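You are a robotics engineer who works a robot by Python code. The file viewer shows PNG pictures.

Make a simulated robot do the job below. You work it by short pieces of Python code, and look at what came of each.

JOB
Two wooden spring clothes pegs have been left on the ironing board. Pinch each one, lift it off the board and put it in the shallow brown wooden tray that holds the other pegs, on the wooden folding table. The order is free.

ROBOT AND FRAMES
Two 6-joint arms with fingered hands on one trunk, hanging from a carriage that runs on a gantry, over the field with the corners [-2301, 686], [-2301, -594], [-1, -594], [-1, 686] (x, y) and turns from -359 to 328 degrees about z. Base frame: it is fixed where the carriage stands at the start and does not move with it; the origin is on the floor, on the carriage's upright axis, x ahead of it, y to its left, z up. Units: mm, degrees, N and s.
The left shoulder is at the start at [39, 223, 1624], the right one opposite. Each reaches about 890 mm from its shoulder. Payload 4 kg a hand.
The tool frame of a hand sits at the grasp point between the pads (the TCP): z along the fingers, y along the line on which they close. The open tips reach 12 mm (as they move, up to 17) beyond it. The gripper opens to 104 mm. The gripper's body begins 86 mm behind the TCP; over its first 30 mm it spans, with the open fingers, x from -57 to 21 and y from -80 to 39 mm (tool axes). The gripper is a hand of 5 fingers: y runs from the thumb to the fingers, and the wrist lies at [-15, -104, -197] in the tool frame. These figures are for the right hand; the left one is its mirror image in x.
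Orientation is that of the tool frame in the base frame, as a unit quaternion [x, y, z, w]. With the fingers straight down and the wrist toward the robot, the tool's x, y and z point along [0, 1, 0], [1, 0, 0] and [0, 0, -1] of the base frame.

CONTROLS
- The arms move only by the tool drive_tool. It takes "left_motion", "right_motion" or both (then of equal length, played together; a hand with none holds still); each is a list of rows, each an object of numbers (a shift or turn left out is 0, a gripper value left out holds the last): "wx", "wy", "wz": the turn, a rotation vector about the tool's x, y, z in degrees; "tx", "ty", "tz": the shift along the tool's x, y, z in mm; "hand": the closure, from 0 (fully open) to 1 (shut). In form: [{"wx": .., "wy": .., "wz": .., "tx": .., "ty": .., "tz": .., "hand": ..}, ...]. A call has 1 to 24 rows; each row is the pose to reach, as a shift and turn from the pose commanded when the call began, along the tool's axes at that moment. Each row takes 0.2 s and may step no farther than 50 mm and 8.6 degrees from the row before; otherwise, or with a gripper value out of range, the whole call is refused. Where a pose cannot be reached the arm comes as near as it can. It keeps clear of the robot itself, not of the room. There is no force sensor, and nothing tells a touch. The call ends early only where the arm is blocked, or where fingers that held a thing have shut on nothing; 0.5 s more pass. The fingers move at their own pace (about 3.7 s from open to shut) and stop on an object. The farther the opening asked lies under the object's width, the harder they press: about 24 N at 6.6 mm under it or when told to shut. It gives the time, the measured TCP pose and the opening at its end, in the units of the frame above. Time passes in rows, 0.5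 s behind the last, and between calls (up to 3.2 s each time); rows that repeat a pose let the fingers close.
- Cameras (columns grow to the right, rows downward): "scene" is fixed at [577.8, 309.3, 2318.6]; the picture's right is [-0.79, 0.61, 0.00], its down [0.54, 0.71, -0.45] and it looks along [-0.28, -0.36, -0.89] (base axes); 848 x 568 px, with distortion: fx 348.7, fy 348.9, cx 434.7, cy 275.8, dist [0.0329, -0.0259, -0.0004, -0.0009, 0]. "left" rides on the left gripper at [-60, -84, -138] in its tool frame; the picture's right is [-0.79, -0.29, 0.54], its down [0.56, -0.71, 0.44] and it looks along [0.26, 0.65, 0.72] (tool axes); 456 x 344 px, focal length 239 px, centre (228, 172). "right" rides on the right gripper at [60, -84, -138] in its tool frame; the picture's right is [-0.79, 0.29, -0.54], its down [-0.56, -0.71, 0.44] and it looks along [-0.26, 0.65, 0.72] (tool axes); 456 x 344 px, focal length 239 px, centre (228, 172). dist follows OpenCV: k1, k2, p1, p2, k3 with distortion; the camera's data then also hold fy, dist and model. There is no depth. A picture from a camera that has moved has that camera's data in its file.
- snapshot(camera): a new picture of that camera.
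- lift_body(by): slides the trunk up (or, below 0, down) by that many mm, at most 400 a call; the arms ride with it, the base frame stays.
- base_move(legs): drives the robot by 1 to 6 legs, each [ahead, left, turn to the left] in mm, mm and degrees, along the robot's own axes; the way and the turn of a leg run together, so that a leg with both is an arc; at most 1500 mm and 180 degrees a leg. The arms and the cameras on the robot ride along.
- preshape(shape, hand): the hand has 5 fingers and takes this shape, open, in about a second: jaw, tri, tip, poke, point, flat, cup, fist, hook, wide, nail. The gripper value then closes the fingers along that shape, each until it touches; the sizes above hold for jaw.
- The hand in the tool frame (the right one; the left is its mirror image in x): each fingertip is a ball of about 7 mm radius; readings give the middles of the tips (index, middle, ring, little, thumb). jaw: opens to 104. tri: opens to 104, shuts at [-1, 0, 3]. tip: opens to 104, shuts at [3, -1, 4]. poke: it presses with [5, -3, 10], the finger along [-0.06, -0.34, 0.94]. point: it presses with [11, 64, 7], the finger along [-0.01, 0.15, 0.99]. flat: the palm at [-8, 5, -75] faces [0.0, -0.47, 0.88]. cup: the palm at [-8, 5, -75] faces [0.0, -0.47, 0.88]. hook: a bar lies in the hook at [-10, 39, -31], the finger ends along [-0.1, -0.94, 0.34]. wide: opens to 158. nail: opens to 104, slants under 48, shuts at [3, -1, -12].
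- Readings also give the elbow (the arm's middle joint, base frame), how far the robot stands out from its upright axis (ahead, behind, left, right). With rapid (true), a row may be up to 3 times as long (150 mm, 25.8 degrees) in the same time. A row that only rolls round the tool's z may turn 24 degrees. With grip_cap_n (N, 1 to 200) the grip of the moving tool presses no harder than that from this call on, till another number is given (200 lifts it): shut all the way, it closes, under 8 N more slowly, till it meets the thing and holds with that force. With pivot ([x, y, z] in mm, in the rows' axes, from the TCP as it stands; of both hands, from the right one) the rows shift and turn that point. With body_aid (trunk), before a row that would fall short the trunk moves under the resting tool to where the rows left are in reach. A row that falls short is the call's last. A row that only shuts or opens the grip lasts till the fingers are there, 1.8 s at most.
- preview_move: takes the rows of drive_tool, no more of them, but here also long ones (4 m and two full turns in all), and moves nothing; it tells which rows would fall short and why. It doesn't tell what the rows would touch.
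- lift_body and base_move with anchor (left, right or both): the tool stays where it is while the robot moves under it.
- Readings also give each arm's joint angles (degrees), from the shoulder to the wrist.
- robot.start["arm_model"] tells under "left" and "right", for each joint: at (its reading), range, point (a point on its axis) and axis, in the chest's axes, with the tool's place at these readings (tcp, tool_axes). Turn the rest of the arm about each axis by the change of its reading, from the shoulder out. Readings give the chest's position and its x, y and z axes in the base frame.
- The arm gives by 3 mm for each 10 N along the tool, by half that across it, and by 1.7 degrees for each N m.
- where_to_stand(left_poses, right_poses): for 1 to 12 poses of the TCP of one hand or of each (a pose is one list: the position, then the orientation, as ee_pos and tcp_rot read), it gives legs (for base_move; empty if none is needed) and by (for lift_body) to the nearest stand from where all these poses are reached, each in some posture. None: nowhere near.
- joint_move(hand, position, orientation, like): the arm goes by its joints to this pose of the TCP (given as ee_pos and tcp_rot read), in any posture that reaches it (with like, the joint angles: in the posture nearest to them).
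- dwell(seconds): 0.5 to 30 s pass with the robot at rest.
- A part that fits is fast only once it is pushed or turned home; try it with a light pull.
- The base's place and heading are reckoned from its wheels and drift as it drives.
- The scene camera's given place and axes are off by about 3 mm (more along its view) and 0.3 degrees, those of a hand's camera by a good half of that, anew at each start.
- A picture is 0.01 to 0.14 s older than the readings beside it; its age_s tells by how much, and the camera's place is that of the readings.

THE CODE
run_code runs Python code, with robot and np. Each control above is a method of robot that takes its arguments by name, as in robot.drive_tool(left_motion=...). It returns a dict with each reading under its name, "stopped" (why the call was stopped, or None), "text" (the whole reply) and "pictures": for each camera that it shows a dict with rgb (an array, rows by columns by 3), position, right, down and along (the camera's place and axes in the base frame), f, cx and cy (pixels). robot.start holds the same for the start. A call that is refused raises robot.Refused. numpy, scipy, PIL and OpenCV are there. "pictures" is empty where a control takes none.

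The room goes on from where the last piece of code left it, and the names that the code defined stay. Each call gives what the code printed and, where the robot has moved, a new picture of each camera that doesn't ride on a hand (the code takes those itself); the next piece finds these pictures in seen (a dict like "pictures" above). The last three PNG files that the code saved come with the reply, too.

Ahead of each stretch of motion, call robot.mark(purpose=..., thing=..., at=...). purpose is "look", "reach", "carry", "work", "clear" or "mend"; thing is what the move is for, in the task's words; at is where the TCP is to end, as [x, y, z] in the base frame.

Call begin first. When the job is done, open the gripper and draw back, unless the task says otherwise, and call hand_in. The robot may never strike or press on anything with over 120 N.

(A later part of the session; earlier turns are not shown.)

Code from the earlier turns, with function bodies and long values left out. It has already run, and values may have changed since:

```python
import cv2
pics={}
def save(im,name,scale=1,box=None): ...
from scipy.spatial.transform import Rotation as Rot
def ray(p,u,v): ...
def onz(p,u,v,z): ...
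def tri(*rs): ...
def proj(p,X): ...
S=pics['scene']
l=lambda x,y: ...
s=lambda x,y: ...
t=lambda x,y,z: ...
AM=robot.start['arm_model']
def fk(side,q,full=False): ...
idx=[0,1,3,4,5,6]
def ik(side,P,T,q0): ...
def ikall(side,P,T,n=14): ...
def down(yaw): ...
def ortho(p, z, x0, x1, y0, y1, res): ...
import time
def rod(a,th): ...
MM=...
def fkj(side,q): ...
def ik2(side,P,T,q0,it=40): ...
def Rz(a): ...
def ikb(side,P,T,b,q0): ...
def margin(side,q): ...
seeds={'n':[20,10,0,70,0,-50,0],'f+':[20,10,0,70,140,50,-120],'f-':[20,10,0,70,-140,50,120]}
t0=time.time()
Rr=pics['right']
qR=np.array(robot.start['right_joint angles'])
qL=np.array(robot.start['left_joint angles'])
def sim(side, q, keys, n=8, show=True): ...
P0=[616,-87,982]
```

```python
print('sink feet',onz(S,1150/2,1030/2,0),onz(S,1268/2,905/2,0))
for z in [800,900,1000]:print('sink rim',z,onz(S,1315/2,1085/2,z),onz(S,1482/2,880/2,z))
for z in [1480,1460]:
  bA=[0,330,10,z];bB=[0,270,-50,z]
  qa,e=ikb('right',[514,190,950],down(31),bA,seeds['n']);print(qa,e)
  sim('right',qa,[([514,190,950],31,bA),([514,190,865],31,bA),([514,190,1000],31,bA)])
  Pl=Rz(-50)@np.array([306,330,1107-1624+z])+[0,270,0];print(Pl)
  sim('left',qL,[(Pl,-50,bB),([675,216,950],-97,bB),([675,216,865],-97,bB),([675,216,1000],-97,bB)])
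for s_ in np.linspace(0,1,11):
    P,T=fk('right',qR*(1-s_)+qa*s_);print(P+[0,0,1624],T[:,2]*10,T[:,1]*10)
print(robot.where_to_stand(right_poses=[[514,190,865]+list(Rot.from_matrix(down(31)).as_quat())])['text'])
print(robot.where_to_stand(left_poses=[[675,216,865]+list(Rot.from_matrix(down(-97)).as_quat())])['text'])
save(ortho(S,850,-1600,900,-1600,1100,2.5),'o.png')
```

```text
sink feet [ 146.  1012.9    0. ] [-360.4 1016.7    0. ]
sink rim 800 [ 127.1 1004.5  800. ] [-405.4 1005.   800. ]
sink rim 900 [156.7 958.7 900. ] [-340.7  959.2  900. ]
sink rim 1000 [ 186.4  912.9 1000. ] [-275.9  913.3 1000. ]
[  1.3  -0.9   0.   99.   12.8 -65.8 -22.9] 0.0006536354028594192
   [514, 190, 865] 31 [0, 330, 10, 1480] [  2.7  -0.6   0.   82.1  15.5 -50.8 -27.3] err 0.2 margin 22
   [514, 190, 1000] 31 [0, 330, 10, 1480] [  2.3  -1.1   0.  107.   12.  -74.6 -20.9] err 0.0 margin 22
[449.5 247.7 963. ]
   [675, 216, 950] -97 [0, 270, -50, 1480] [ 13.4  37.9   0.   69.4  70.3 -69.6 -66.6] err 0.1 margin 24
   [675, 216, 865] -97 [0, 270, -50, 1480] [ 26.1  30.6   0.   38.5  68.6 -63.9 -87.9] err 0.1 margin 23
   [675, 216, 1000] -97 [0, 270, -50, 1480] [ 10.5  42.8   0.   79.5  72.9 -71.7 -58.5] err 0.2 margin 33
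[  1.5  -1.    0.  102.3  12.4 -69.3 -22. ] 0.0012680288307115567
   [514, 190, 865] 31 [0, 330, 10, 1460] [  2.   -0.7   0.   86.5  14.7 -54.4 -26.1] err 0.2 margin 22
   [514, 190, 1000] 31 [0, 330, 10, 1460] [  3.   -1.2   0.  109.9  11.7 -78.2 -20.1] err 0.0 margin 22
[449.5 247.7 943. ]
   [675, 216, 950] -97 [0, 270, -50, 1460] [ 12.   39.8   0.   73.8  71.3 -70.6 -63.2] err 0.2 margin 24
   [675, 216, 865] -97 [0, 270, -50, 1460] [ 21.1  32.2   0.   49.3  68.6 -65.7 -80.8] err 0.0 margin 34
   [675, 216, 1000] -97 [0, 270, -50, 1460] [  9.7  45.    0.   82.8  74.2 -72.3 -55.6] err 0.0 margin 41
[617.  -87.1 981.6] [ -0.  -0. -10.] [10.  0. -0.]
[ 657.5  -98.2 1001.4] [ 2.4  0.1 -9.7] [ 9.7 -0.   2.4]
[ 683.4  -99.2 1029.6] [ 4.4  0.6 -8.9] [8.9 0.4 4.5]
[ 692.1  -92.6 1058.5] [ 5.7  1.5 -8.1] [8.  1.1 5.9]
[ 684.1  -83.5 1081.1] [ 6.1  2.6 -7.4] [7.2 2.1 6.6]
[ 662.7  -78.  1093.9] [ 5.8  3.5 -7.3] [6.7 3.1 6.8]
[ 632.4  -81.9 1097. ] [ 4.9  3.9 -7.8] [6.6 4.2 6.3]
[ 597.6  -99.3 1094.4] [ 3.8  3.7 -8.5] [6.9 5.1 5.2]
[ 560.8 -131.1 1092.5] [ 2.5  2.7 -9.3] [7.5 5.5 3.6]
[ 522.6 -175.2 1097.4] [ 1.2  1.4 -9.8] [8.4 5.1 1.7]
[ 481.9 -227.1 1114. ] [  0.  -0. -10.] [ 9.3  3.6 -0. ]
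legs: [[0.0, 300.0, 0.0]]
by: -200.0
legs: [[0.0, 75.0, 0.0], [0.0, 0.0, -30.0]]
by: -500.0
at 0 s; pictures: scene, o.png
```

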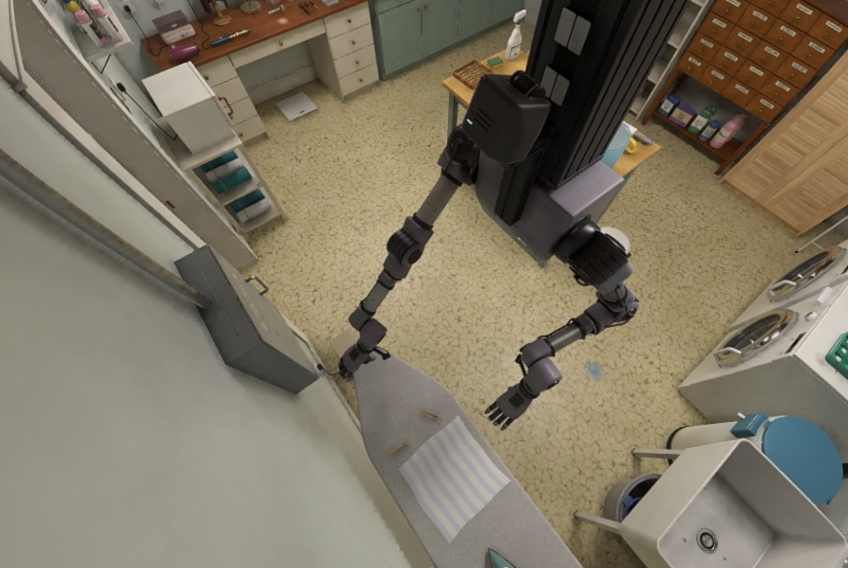

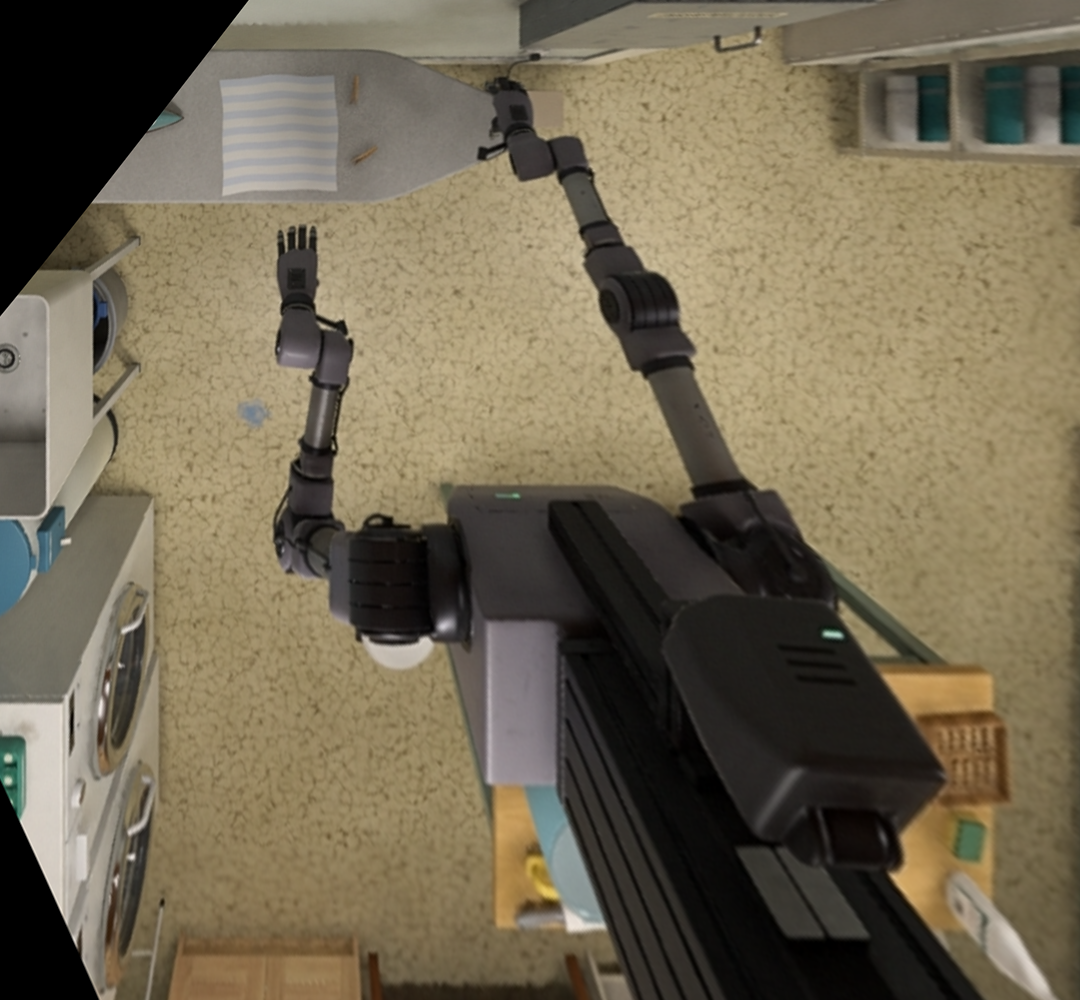

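```python
for z in [1460,1440]:
  bA=[0,320,0,z];bB=[0,320,-52,z]
  qa,e=ikb('right',[514,190,950],down(31),bA,seeds['n']);print(qa,e)
  sim('right',qa,[([514,190,950],31,bA),([514,190,865],31,bA),([514,190,1000],31,bA)])
  Pl=Rz(-52)@np.array([306,330,1107-1624+z])+[0,320,0];print(Pl)
  sim('left',qL,[(Pl,-52,bB),([675,216,950],-97,bB),([675,216,865],-97,bB),([675,216,1000],-97,bB)])
robot.mark(purpose='reach',thing='near clothes peg on the ironing board',at=[514,190,878])
r=robot.base_move(legs=[[0,320,0]]);print(r['text'])
def snap(c):
    return robot.snapshot(camera=c)['pictures'][c]
R1=snap('right');L1=snap('left');S1=snap('scene')
save(R1['rgb'],'r.png',2);save(L1['rgb'],'l.png',2)
```

```text
[  8.7 -13.8   0.   93.1   5.7 -70.2 -33.2] 0.005693370459268911
   [514, 190, 865] 31 [0, 320, 0, 1460] [  9.4 -11.1   0.   77.1   9.6 -55.  -35.6] err 0.0 margin 10
   [514, 190, 1000] 31 [0, 320, 0, 1460] [ 10.1 -15.6   0.  100.4   3.7 -78.7 -32.3] err 0.0 margin 7
[448.4 282.  943. ]
   [675, 216, 950] -97 [0, 320, -52, 1460] [ 15.4  36.3   0.   72.2  66.5 -70.8 -60.7] err 0.2 margin 24
   [675, 216, 865] -97 [0, 320, -52, 1460] [ 24.3  29.7   0.   46.8  65.2 -64.2 -78.7] err 0.0 margin 32
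   [675, 216, 1000] -97 [0, 320, -52, 1460] [ 13.5  40.8   0.   81.4  68.8 -73.6 -53.2] err 0.0 margin 39
[  9.1 -14.5   0.   96.2   4.9 -73.6 -32.8] 0.013957495861715796
   [514, 190, 865] 31 [0, 320, 0, 1440] [  8.8 -11.7   0.   81.3   8.6 -58.7 -34.9] err 0.0 margin 9
   [514, 190, 1000] 31 [0, 320, 0, 1440] [ 11.  -16.3   0.  102.9   2.9 -82.1 -32. ] err 0.0 margin 7
[448.4 282.  923. ]
   [675, 216, 950] -97 [0, 320, -52, 1440] [ 14.4  38.    0.   76.2  67.3 -71.9 -57.6] err 0.1 margin 23
   [675, 216, 865] -97 [0, 320, -52, 1440] [ 21.   31.1   0.   54.8  65.1 -66.  -73.3] err 0.0 margin 40
   [675, 216, 1000] -97 [0, 320, -52, 1440] [ 13.1  42.6   0.   84.4  69.9 -74.5 -50.5] err 0.0 margin 40
clock: 2.3
left_ee_pos: [305.1, 647.3, 1108.5]
left_tcp_rot: [0.707, 0.707, 0.0, 0.0]
left_opening: 103.5
left_shape: jaw
left_fingertips: [[-11.1, 58.0, 3.3], [10.2, 59.0, 3.0], [31.4, 59.2, -0.2], [55.1, 54.6, -17.8], [0.6, -58.8, 2.0]]
left_joint angles: [-33.2, 17.8, 0.0, 123.2, 7.5, -52.4, 12.2]
left_elbow: [-114.7, 644.0, 1331.4]
right_ee_pos: [614.7, 230.7, 982.2]
right_tcp_rot: [0.708, 0.707, 0.0, 0.001]
right_opening: 103.7
right_shape: jaw
right_fingertips: [[11.4, 57.9, 3.3], [-9.9, 58.9, 3.7], [-30.8, 58.4, 0.1], [-55.1, 54.6, -17.5], [0.2, -59.2, 1.7]]
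right_joint angles: [44.1, -5.4, 0.0, 9.1, 161.5, 17.1, -161.6]
right_elbow: [298.2, 129.7, 1397.7]
trunk travel left (down, up): [-797.0, 3.0]
robot x, y, heading: [-4.1, 318.5, 0.0]
stands out: [693.0, 181.0, 393.0, 283.0]
chest position: [-2.5, 316.8, 1622.9]
chest axes: [[1.0, 0.0, 0.0], [0.0, 1.0, 0.0001], [0.0, -0.0001, 1.0]]
at 2 s; pictures: scene, r.png, l.png
```

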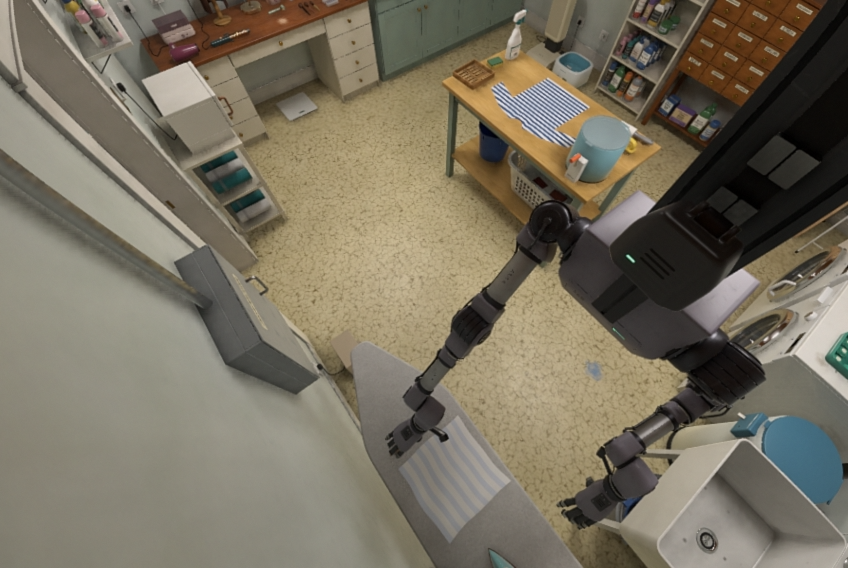

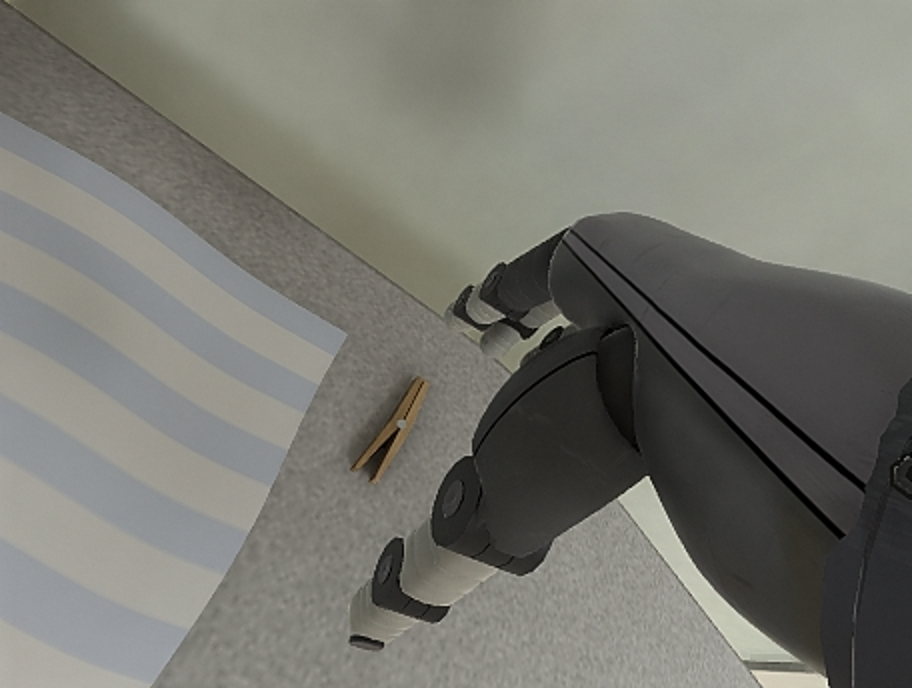

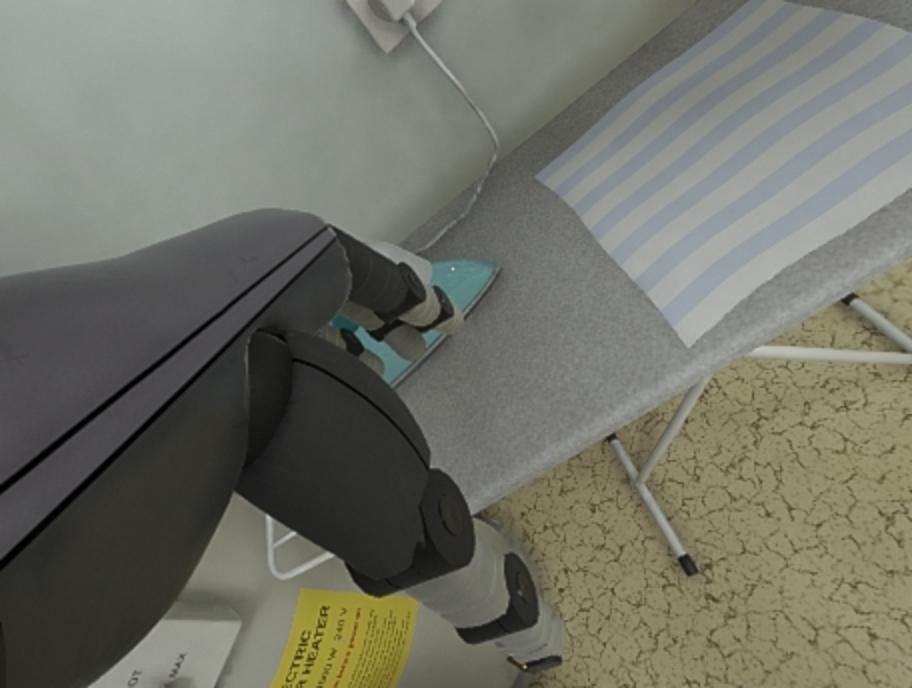

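```python
save(R1['rgb'],'r.png',10,(150,155,240,250))
save(S1['rgb'],'t.png',5,(430,0,680,240))
```

```text
at 2 s; pictures: r.png, t.png
```

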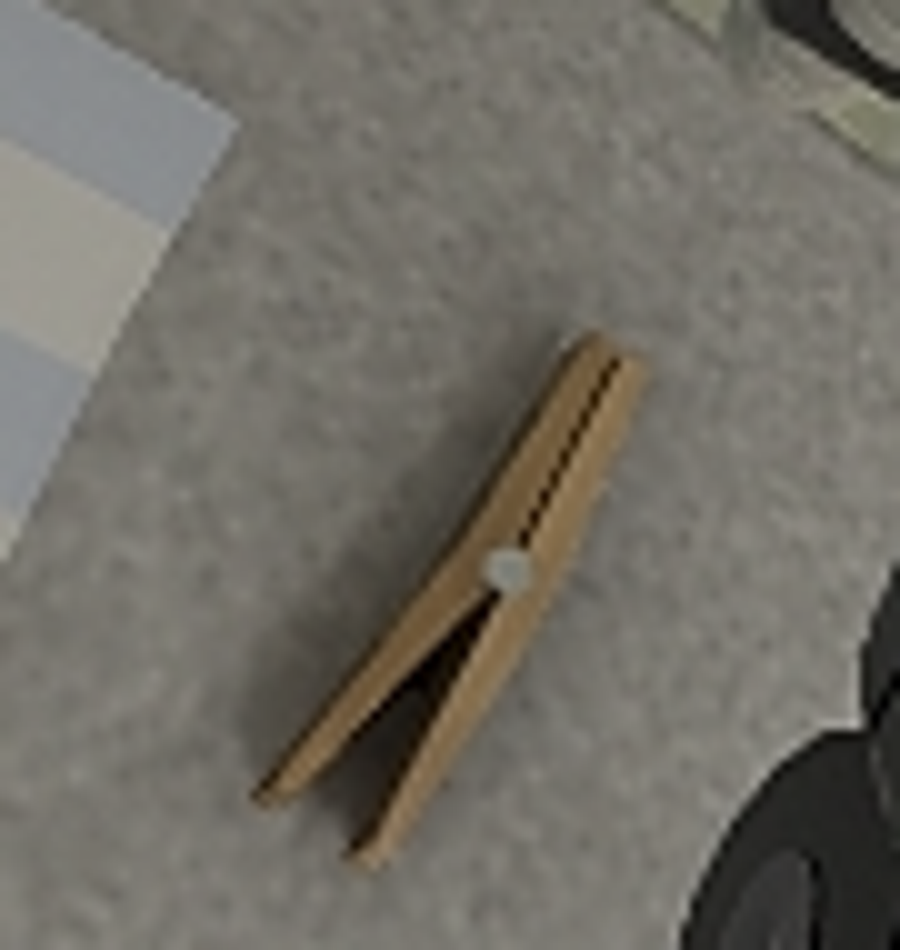

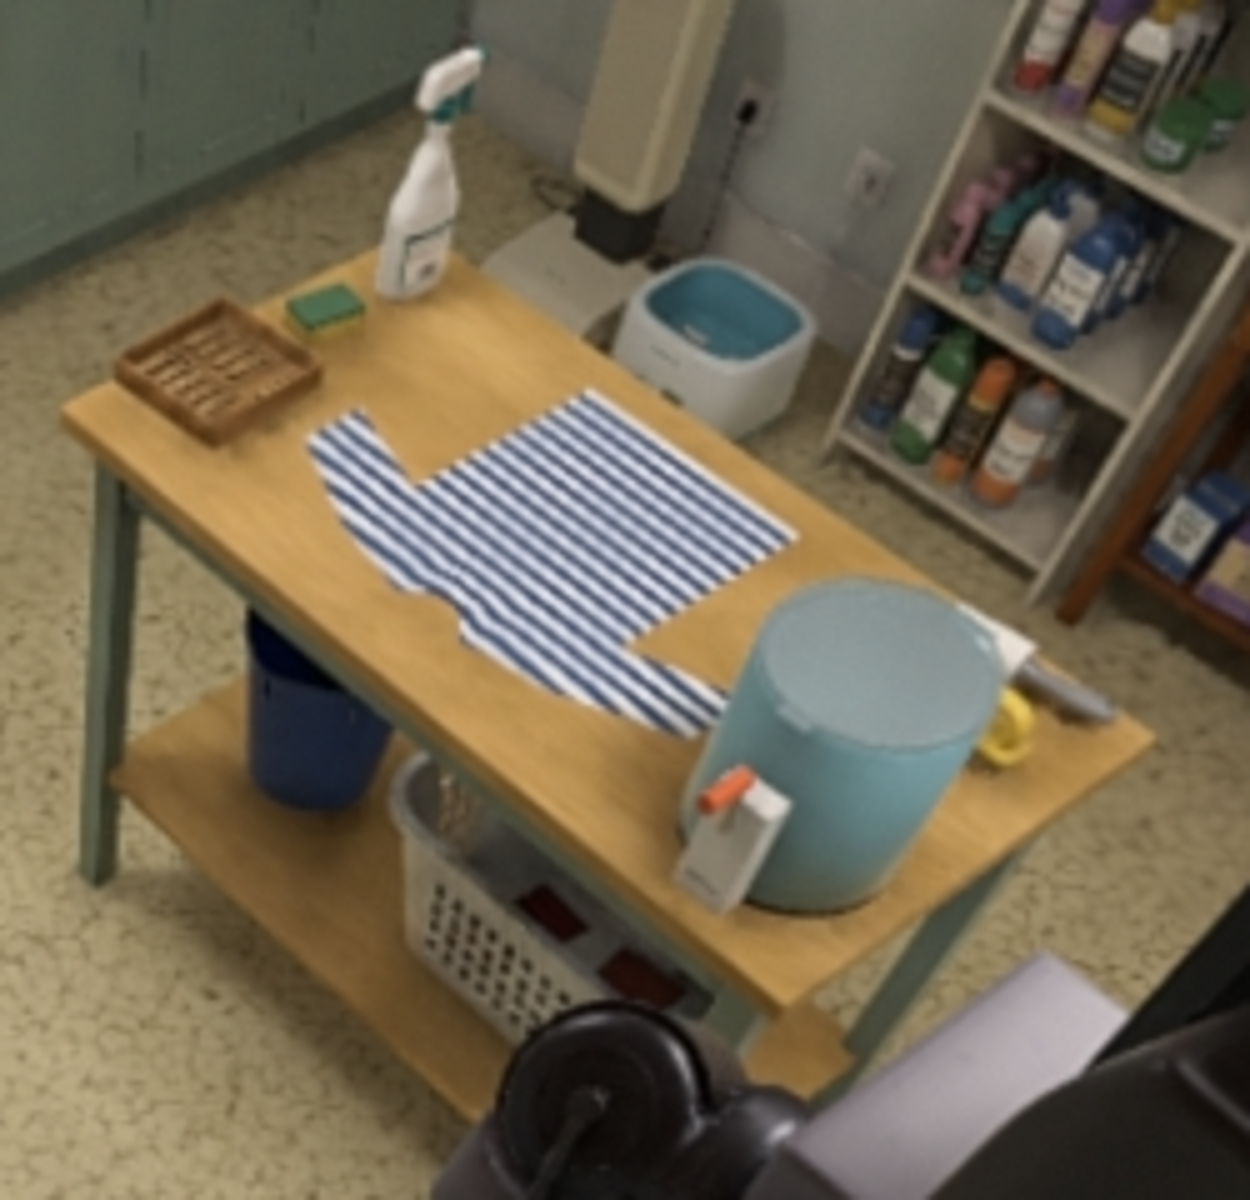

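```python
r1=lambda x,y:ray(R1,150+x/10,155+y/10)
print('spring',tri(r1(508,570),l(260,222)))
print('cloth',tri(r1(238,122),l(25,312)),tri(r1(238,122),s(222,892)),tri(r1(238,122),l(25,312),s(222,892)))
print('cloth3',tri(ray(L1,535/2,178/2),ray(S1,450,542.5)),'cloth4',tri(ray(L1,689/2,347/2),ray(S1,510.5,480.5)))
for z in [880,885,890]:
    f=lambda x,y:onz(R1,150+x/10,155+y/10,z)
    print(z,'spring',f(508,570),'nose',f(620,348),'tails',f(272,805),f(370,868),'w',np.linalg.norm(f(460,548)-f(558,600)))
t=lambda x,y,z:onz(S1,430+x/5,y/5,z)
print('foot',t(95,885,0))
for z in [800,830,860]:
    print(z,'table',t(62,410,z),t(785,1005,z),t(1155,737,z),'tray',[t(x,y,z+35) for x,y in [(115,365),(222,298),(322,365),(215,432)]],'bin bottom',t(800,912,z),t(683,830,z),t(885,880,z))
for z in [1100,1150,1200]:print('bin top',t(880,660,z),t(755,650,z),t(1003,680,z))
```

```text
spring (array([668.7, 218.5, 888.6]), [2.2, 2.2])
cloth (array([701.5, 270.8, 885.1]), [1.8, 1.8]) (array([709.5, 269.1, 873.1]), [2.5, 2.5]) (array([708.1, 269.3, 878.7]), [3.4, 1.5, 2.6])
cloth3 (array([695.1, 546.6, 878.1]), [2.0, 2.0]) cloth4 (array([413.2, 539. , 871.2]), [0.1, 0.1])
880 spring [672.7 218.2 880. ] nose [708.4 216.6 880. ] tails [633.8 231.3 880. ] [633.2 218.6 880. ] w 13.644411902719884
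885 spring [669.8 219.7 885. ] nose [704.8 218.2 885. ] tails [631.7 232.6 885. ] [631.2 220.1 885. ] w 13.36015332141325
890 spring [666.9 221.2 890. ] nose [701.1 219.7 890. ] tails [629.6 233.8 890. ] [629.1 221.6 890. ] w 13.07589474010655
foot [ -831.1 -1311.9     0. ]
800 table [ -831.6 -1430.3   800. ] [-831.8 -157.3  800. ] [-1483.7  -157.5   800. ] tray [array([ -913. , -1419.8,   835. ]), array([-1120.8, -1442.3,   835. ]), array([-1132.3, -1250. ,   835. ]), array([ -929.8, -1233.2,   835. ])] bin bottom [-945.3 -235.2  800. ] [-933.4 -400.1  800. ] [-1056.9  -207.8   800. ]
830 table [ -803.7 -1395.9   830. ] [-804. -148.  830.] [-1443.   -148.3   830. ] tray [array([ -882.8, -1384.9,   865. ]), array([-1086.5, -1406.9,   865. ]), array([-1097.7, -1218.5,   865. ]), array([ -899.3, -1202. ,   865. ])] bin bottom [-915.2 -224.5  830. ] [-903.6 -386.1  830. ] [-1024.6  -197.6   830. ]
860 table [ -775.9 -1361.5   860. ] [-776.1 -138.8  860. ] [-1402.2  -139.1   860. ] tray [array([ -852.7, -1349.9,   895. ]), array([-1052.1, -1371.5,   895. ]), array([-1063.1, -1186.9,   895. ]), array([ -868.8, -1170.9,   895. ])] bin bottom [-885.1 -213.7  860. ] [-873.7 -372.1  860. ] [-992.3 -187.3  860. ]
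bin top [-951.7 -294.3 1100. ] [-866. -379. 1100.] [-1024.1  -202.8  1100. ]
bin top [-888.9 -269.5 1150. ] [-806.8 -350.8 1150. ] [-958.4 -181.8 1150. ]
bin top [-826.2 -244.8 1200. ] [-747.5 -322.5 1200. ] [-892.7 -160.7 1200. ]
at 2 s; pictures: none, as the robot has not moved
```

```python
quat=lambda T:[float(x) for x in Rot.from_matrix(T).as_quat()]
bA=[-2.5,317,0,1623]
qa,e=ikb('right',[510,188,1125],down(31),bA,seeds['n']);print(qa,e)
path=np.array([fk('right',qR*(1-s_)+qa*s_)[0]+[0,317,1623] for s_ in np.linspace(0,1,11)]);print(path.max(0),path.min(0))
robot.mark(purpose='reach',thing='near clothes peg on the ironing board',at=[510,188,962])
r=robot.joint_move(hand='right',position=[510,188,1125],orientation=quat(down(31)),like=[float(x) for x in qa]);print(r['stopped'],r['right_ee_pos'],r['right_joint angles'],r['chest position'])
if not r['stopped']:
    r=robot.preshape(shape='nail',hand='right')
    r=robot.lift_body(by=1460-r['chest position'][2]);print(r['text'])
R2=snap('right');save(R2['rgb'],'r.png',2)
```

```text
[  8.6 -14.4   0.   95.2   5.1 -72.3 -33.1] 0.011375391364567422
[ 695.2  327.4 1125. ] [512.5 188.  980.6]
Traceback (most recent call last):
  File "code12", line 7, in <module>
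    r=robot.joint_move(hand='right',position=[510,188,1125],orientation=quat(down(31)),like=[float(x) for x in qa]);print(r['stopped'],r['right_ee_pos'],r['right_joint angles'],r['chest position'])
Refused: it found no way there; nothing moved
at 2 s; pictures: scene
```

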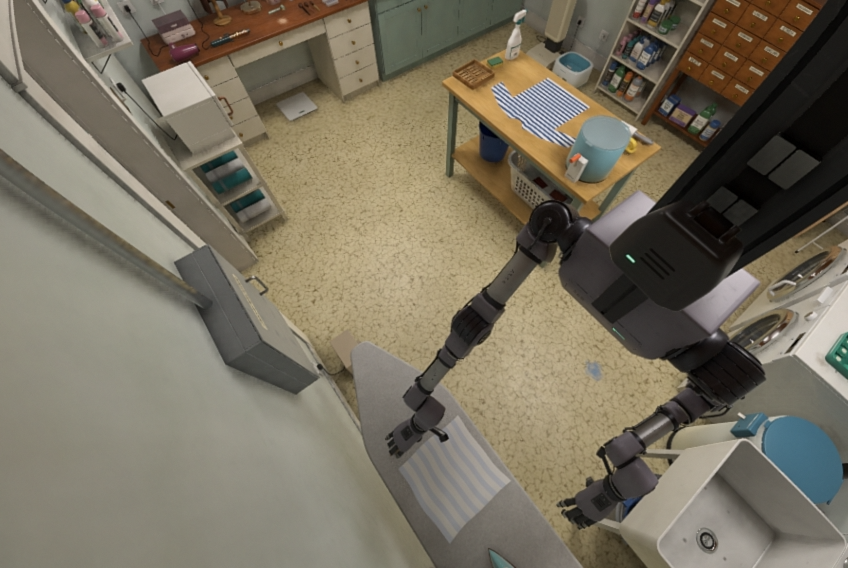

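```python
def rowsto(P0,T0,poses):
    rows=[]
    for ps in poses:
        P,T=ps[0],ps[1]
        d=T0.T@(np.array(P,float)-P0);w=np.degrees(Rot.from_matrix(T0.T@T).as_rotvec())
        row=dict(tx=float(d[0]),ty=float(d[1]),tz=float(d[2]),wx=float(w[0]),wy=float(w[1]),wz=float(w[2]))
        if len(ps)>2 and ps[2] is not None: row['hand']=float(ps[2])
        rows.append(row)
    return rows
def cur(side,r_=None):
    r_=r_ or robot.snapshot(camera=side)
    return np.array(r_[side+'_ee_pos'],float),Rot.from_quat(r_[side+'_tcp_rot']).as_matrix()
print(robot.snapshot(camera='right').keys())
P,T=cur('right',r)
for tg,yw in [([510,188,1125],31),([510,188,1060],31),([500,130,1125],20)]:
    print(tg,robot.preview_move(right_motion=rowsto(P,T,[(tg,down(yw))]))['text'])
```

```text
dict_keys(['stopped', 'text', 'taken', 'pictures'])
[510, 188, 1125] right hand would fall short: row 1 (row 1: joint 3 at its end (1 is at the shoulder); short by 180.0 mm and 30.0 degrees; another posture of the arm reaches the last pose; with body_aid the robot looks for a place from which the rows are in reach)
right fingertips at the last pose, as now bent (base frame): [[555.0, 227.0, 1122.0], [567.0, 209.0, 1121.0], [578.0, 191.0, 1125.0], [587.0, 169.0, 1143.0], [461.0, 157.0, 1123.0]]
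[510, 188, 1060] right hand would fall short: row 1 (row 1: joint 3 at its end (1 is at the shoulder); short by 135.0 mm and 30.0 degrees; another posture of the arm reaches the last pose; with body_aid the robot looks for a place from which the rows are in reach)
right fingertips at the last pose, as now bent (base frame): [[555.0, 227.0, 1057.0], [567.0, 210.0, 1056.0], [578.0, 192.0, 1060.0], [587.0, 169.0, 1078.0], [461.0, 157.0, 1058.0]]
[500, 130, 1125] right hand would fall short: row 1 (row 1: joint 3 at its end (1 is at the shoulder); short by 206.0 mm and 20.0 degrees; another posture of the arm reaches the last pose; with body_aid the robot looks for a place from which the rows are in reach)
right fingertips at the last pose, as now bent (base frame): [[552.0, 160.0, 1122.0], [560.0, 140.0, 1120.0], [567.0, 121.0, 1124.0], [572.0, 97.0, 1142.0], [446.0, 109.0, 1123.0]]
at 2 s; pictures: scene
```

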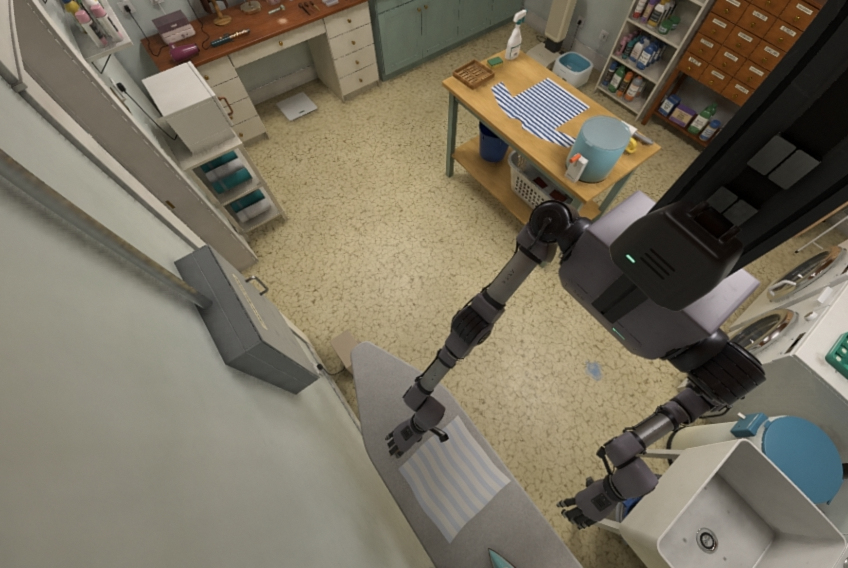

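```python
robot.mark(purpose='reach',thing='near clothes peg on the ironing board',at=[510,188,962])
done=False
for tg,yw in [([510,188,1090],31),([510,188,1060],31),([510,170,1100],28),([520,170,1070],22),([530,180,1040],15),([540,180,1020],5),([520,120,1080],20)]:
    qa,e=ikb('right',tg,down(yw),bA,seeds['n'])
    ss=np.linspace(0,1,21)
    path=np.array([fk('right',qR*(1-s_)+qa*s_)[0]+[-2.5,317,1623] for s_ in ss])
    dev=np.linalg.norm(path-(path[0]+ss[:,None]*(path[-1]-path[0])),axis=1).max()
    print(tg,yw,qa,round(e,1),round(dev))
    try:
        r=robot.joint_move(hand='right',position=tg,orientation=quat(down(yw)),like=[float(x) for x in qa]);done=True;print(r['text']);break
    except robot.Refused as ex: print('  ',ex)
if done:
    R2=snap('right');save(R2['rgb'],'r.png',2)
```

```text
[510, 188, 1090] 31 [  8.2 -13.2   0.   89.5   6.5 -66.2 -33.8] 0.0 149
   it found no way there; nothing moved
[510, 188, 1060] 31 [  8.4 -12.2   0.   84.    7.9 -60.9 -34.6] 0.0 134
   it found no way there; nothing moved
[510, 170, 1100] 28 [  7.7 -11.6   0.   92.2   6.4 -67.3 -30.6] 0.0 151
   it found no way there; nothing moved
[520, 170, 1070] 22 [  8.4 -12.    0.   84.8   2.6 -59.  -24.6] 0.0 132
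   it found no way there; nothing moved
[530, 180, 1040] 15 [ 10.  -13.6   0.   75.5  -4.3 -49.8 -15.2] 0.0 111
   it found no way there; nothing moved
[540, 180, 1020] 5 [ 11.8 -14.6   0.   66.7 -15.2 -42.2   1.2] 0.0 92
   it found no way there; nothing moved
[520, 120, 1080] 20 [  8.   -5.5   0.   88.3   7.9 -61.6 -22.5] 0.1 132
clock: 6.2
left_ee_pos: [305.1, 647.7, 1108.5]
left_tcp_rot: [0.707, 0.707, 0.0, 0.0]
left_opening: 103.5
left_shape: jaw
left_fingertips: [[-11.1, 58.0, 3.3], [10.2, 59.0, 3.0], [31.4, 59.2, -0.2], [55.1, 54.6, -17.8], [0.6, -58.8, 2.0]]
left_joint angles: [-33.1, 17.8, 0.0, 123.2, 7.5, -52.4, 12.2]
left_elbow: [-114.7, 644.0, 1331.4]
right_ee_pos: [520.8, 119.6, 1080.5]
right_tcp_rot: [0.573, 0.82, -0.002, -0.001]
right_opening: 103.8
right_shape: jaw
right_fingertips: [[11.4, 57.9, 3.3], [-9.9, 58.9, 3.7], [-30.8, 58.4, 0.1], [-55.1, 54.6, -17.5], [0.2, -59.2, 1.7]]
right_joint angles: [7.9, -5.4, 0.0, 88.3, 8.0, -61.7, -22.6]
right_elbow: [114.6, 126.8, 1288.6]
trunk travel left (down, up): [-797.0, 3.0]
robot x, y, heading: [-4.1, 319.0, 0.0]
stands out: [601.0, 181.0, 393.0, 292.0]
chest position: [-2.5, 317.2, 1623.0]
chest axes: [[1.0, 0.0, 0.0], [0.0, 1.0, 0.0], [0.0, 0.0, 1.0]]
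at 6 s; pictures: scene, r.png
```

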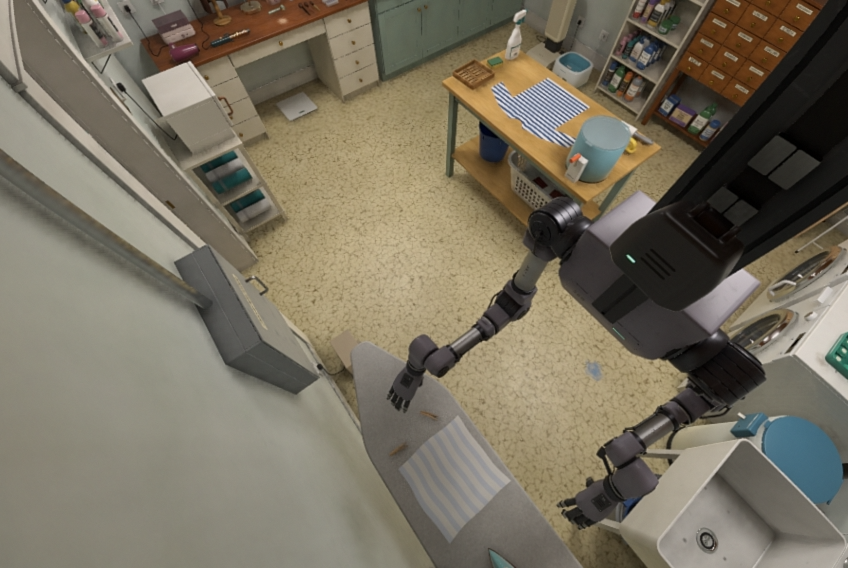

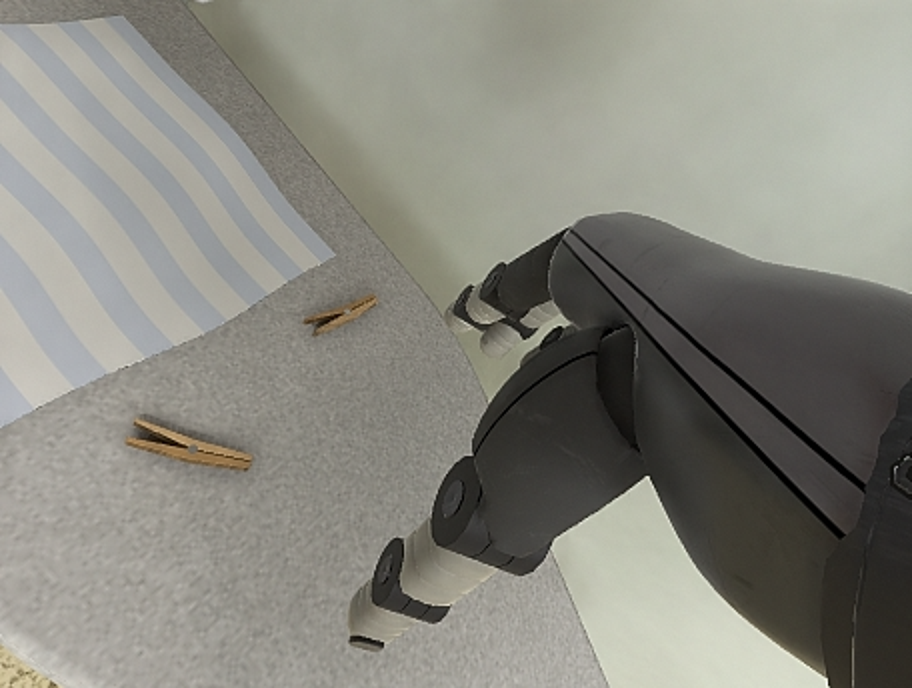

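```python
P,T=cur('right',r)
for dz in [100,130,160]:
    print(dz,robot.preview_move(right_motion=rowsto(P,T,[([514,187,905+dz],down(31)),([514,187,862+dz],down(31)),([514,187,930+dz],down(31))]))['text'][:300])
save(R2['rgb'],'r.png',8,(55,120,200,245))
```

```text
100 every row is in reach
right fingertips at the last pose, as now bent (base frame): [[558.0, 227.0, 1027.0], [569.0, 209.0, 1026.0], [580.0, 191.0, 1030.0], [589.0, 169.0, 1048.0], [463.0, 157.0, 1027.0]]
130 right hand would fall short: row 3 (row 3: the arm would meet the robot's body; short by 22.0 mm and 0.0 degrees; another posture of the arm reaches the last pose; with body_aid the robot looks for a place from which the rows are in reach)
right fingertips at the last pose, as now bent (base frame):
160 right hand would fall short: row 1, 3 (row 1: the arm would meet the robot's body; short by 9.0 mm and 1.0 degrees; another posture of the arm reaches the last pose; with body_aid the robot looks for a place from which the rows are in reach)
right fingertips at the last pose, as now bent (base frame
at 6 s; pictures: scene, r.png
```

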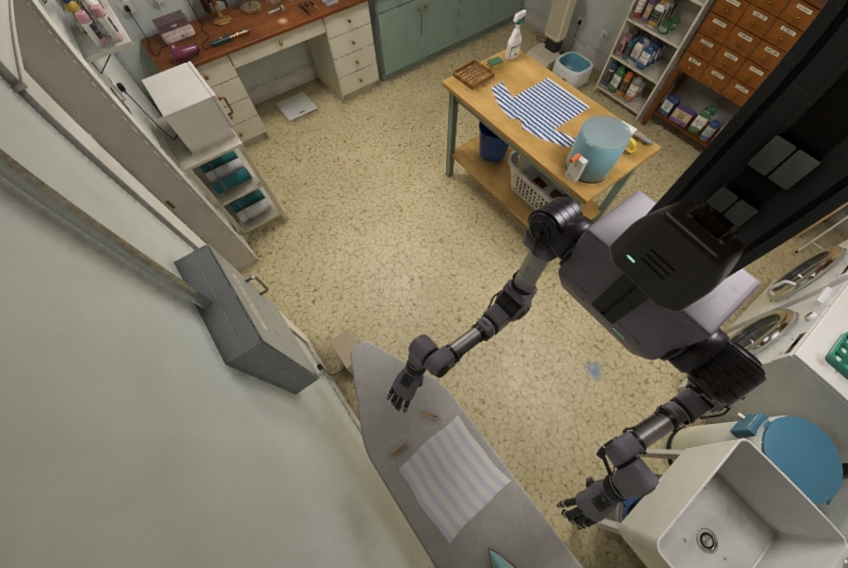

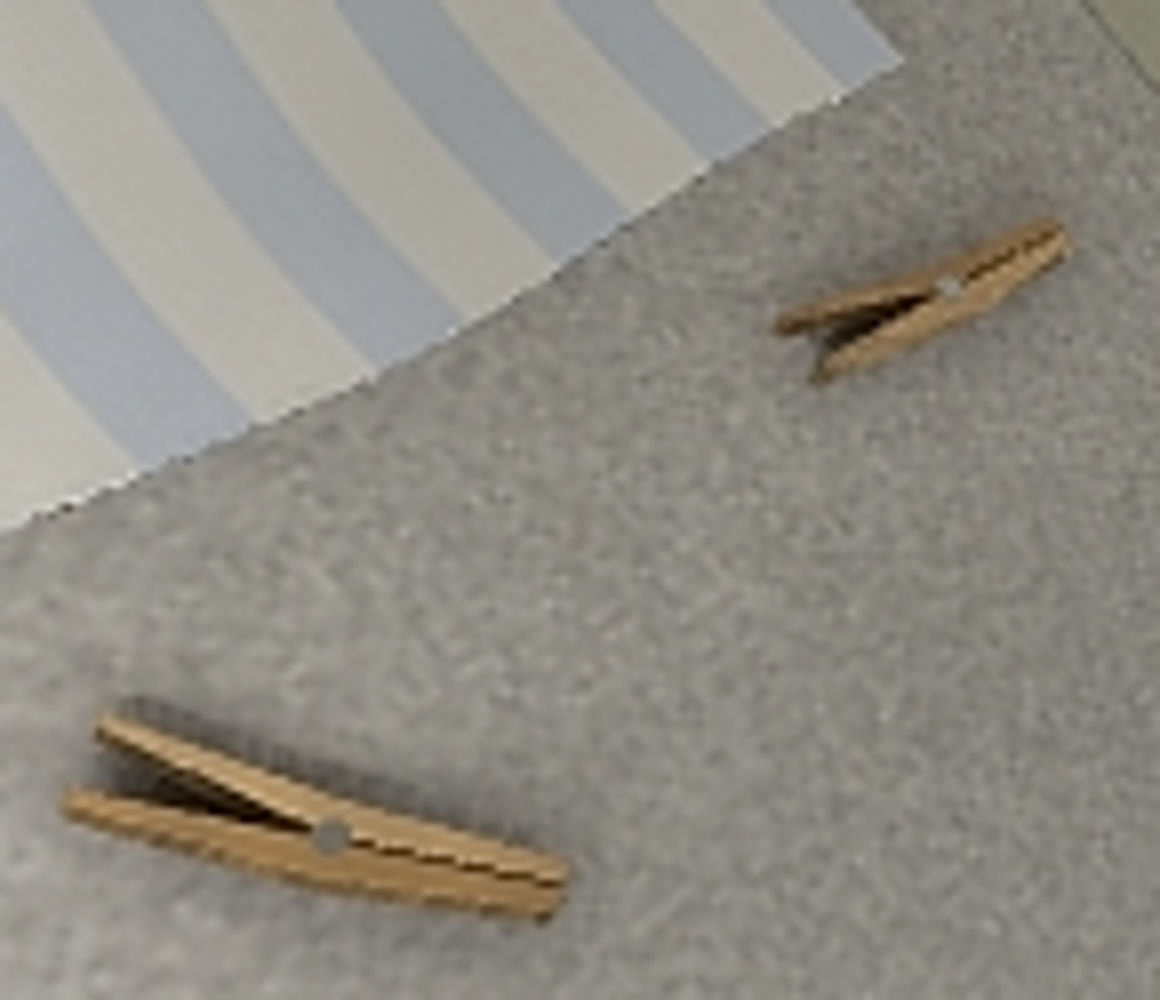

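```python
r2=lambda x,y:ray(R2,55+x/8,120+y/8)
print('B spring',tri(r1(508,570),r2(948,288)))
print('B nose',tri(r1(620,348),r2(1063,230)))
print('cloth',tri(r1(238,122),r2(905,62)))
print('A spring',tri(r2(331,835),l(762,572)))
robot.mark(purpose='reach',thing='near clothes peg on the ironing board',at=[514,188,878])
r=robot.preshape(shape='nail',hand='right')
r=robot.lift_body(by=-100);print(r['text'])
R3=snap('right');save(R3['rgb'],'r.png',2)
```

```text
B spring (array([668.4, 220.2, 884.9]), [1.3, 1.3])
B nose (array([704.2, 218.2, 883.8]), [1.2, 1.2])
cloth (array([706.2, 272.2, 876.4]), [0.9, 0.9])
A spring (array([505.1, 194.4, 892.8]), [1.8, 1.8])
clock: 8.8
left_ee_pos: [305.0, 648.3, 1008.9]
left_tcp_rot: [0.707, 0.707, 0.0, 0.0]
left_opening: 103.5
left_shape: jaw
left_fingertips: [[-11.1, 58.0, 3.3], [10.2, 59.0, 3.0], [31.4, 59.2, -0.2], [55.1, 54.6, -17.8], [0.6, -58.8, 2.0]]
left_joint angles: [-33.1, 17.8, 0.0, 123.3, 7.5, -52.5, 12.2]
left_elbow: [-117.3, 644.3, 1230.5]
right_ee_pos: [520.0, 120.8, 980.7]
right_tcp_rot: [0.573, 0.82, -0.002, -0.001]
right_opening: 99.0
right_shape: nail
right_fingertips: [[10.4, 56.8, 2.4], [-10.9, -4.3, -47.8], [-26.2, -6.9, -55.2], [-42.1, -10.5, -61.6], [-0.6, -60.5, 1.8]]
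right_joint angles: [7.9, -5.5, 0.0, 88.3, 8.0, -61.8, -22.7]
right_elbow: [116.3, 130.2, 1188.4]
trunk travel left (down, up): [-697.0, 103.0]
robot x, y, heading: [-4.1, 319.0, 0.0]
stands out: [582.0, 181.0, 393.0, 291.0]
chest position: [-1.6, 317.8, 1523.7]
chest axes: [[1.0, 0.0, 0.0], [0.0, 1.0, 0.0], [0.0, 0.0, 1.0]]
at 9 s; pictures: scene, r.png
```

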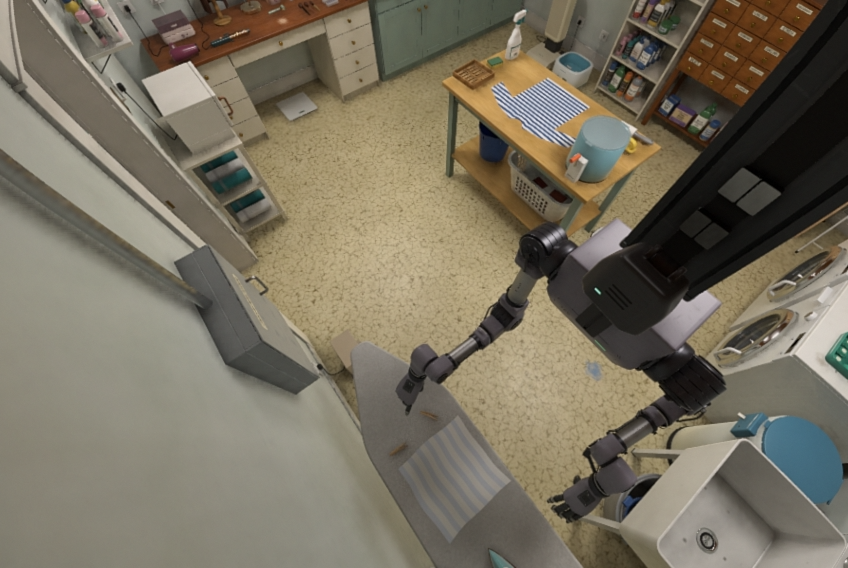

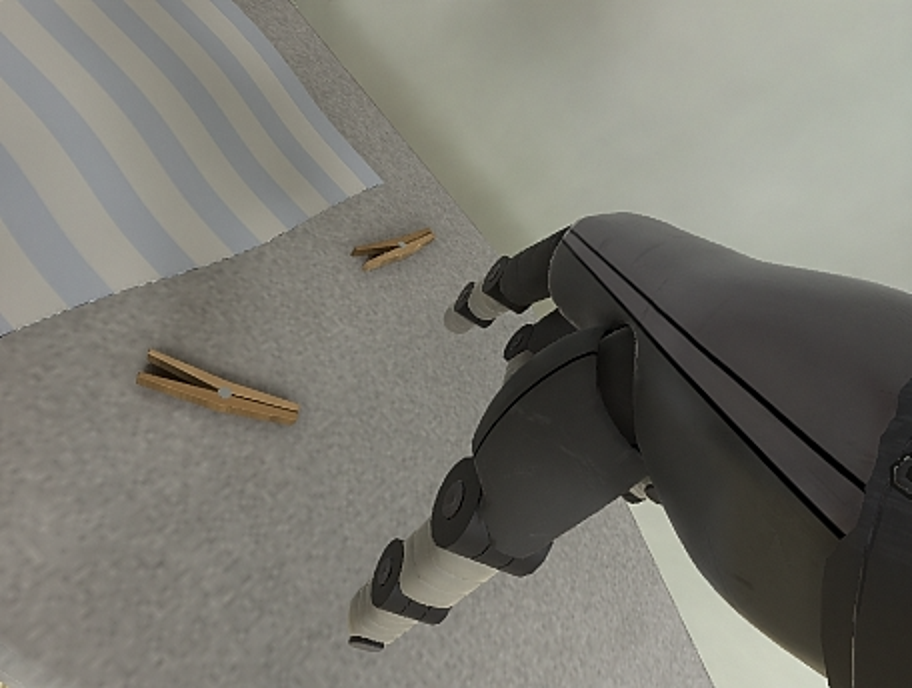

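```python
save(R3['rgb'],'r.png',8,(60,85,225,220))
save(np.hstack([ortho(R2,885,470,550,145,235,0.15),ortho(R3,885,470,550,145,235,0.15)]),'o.png')
```

```text
at 9 s; pictures: r.png, o.png
```

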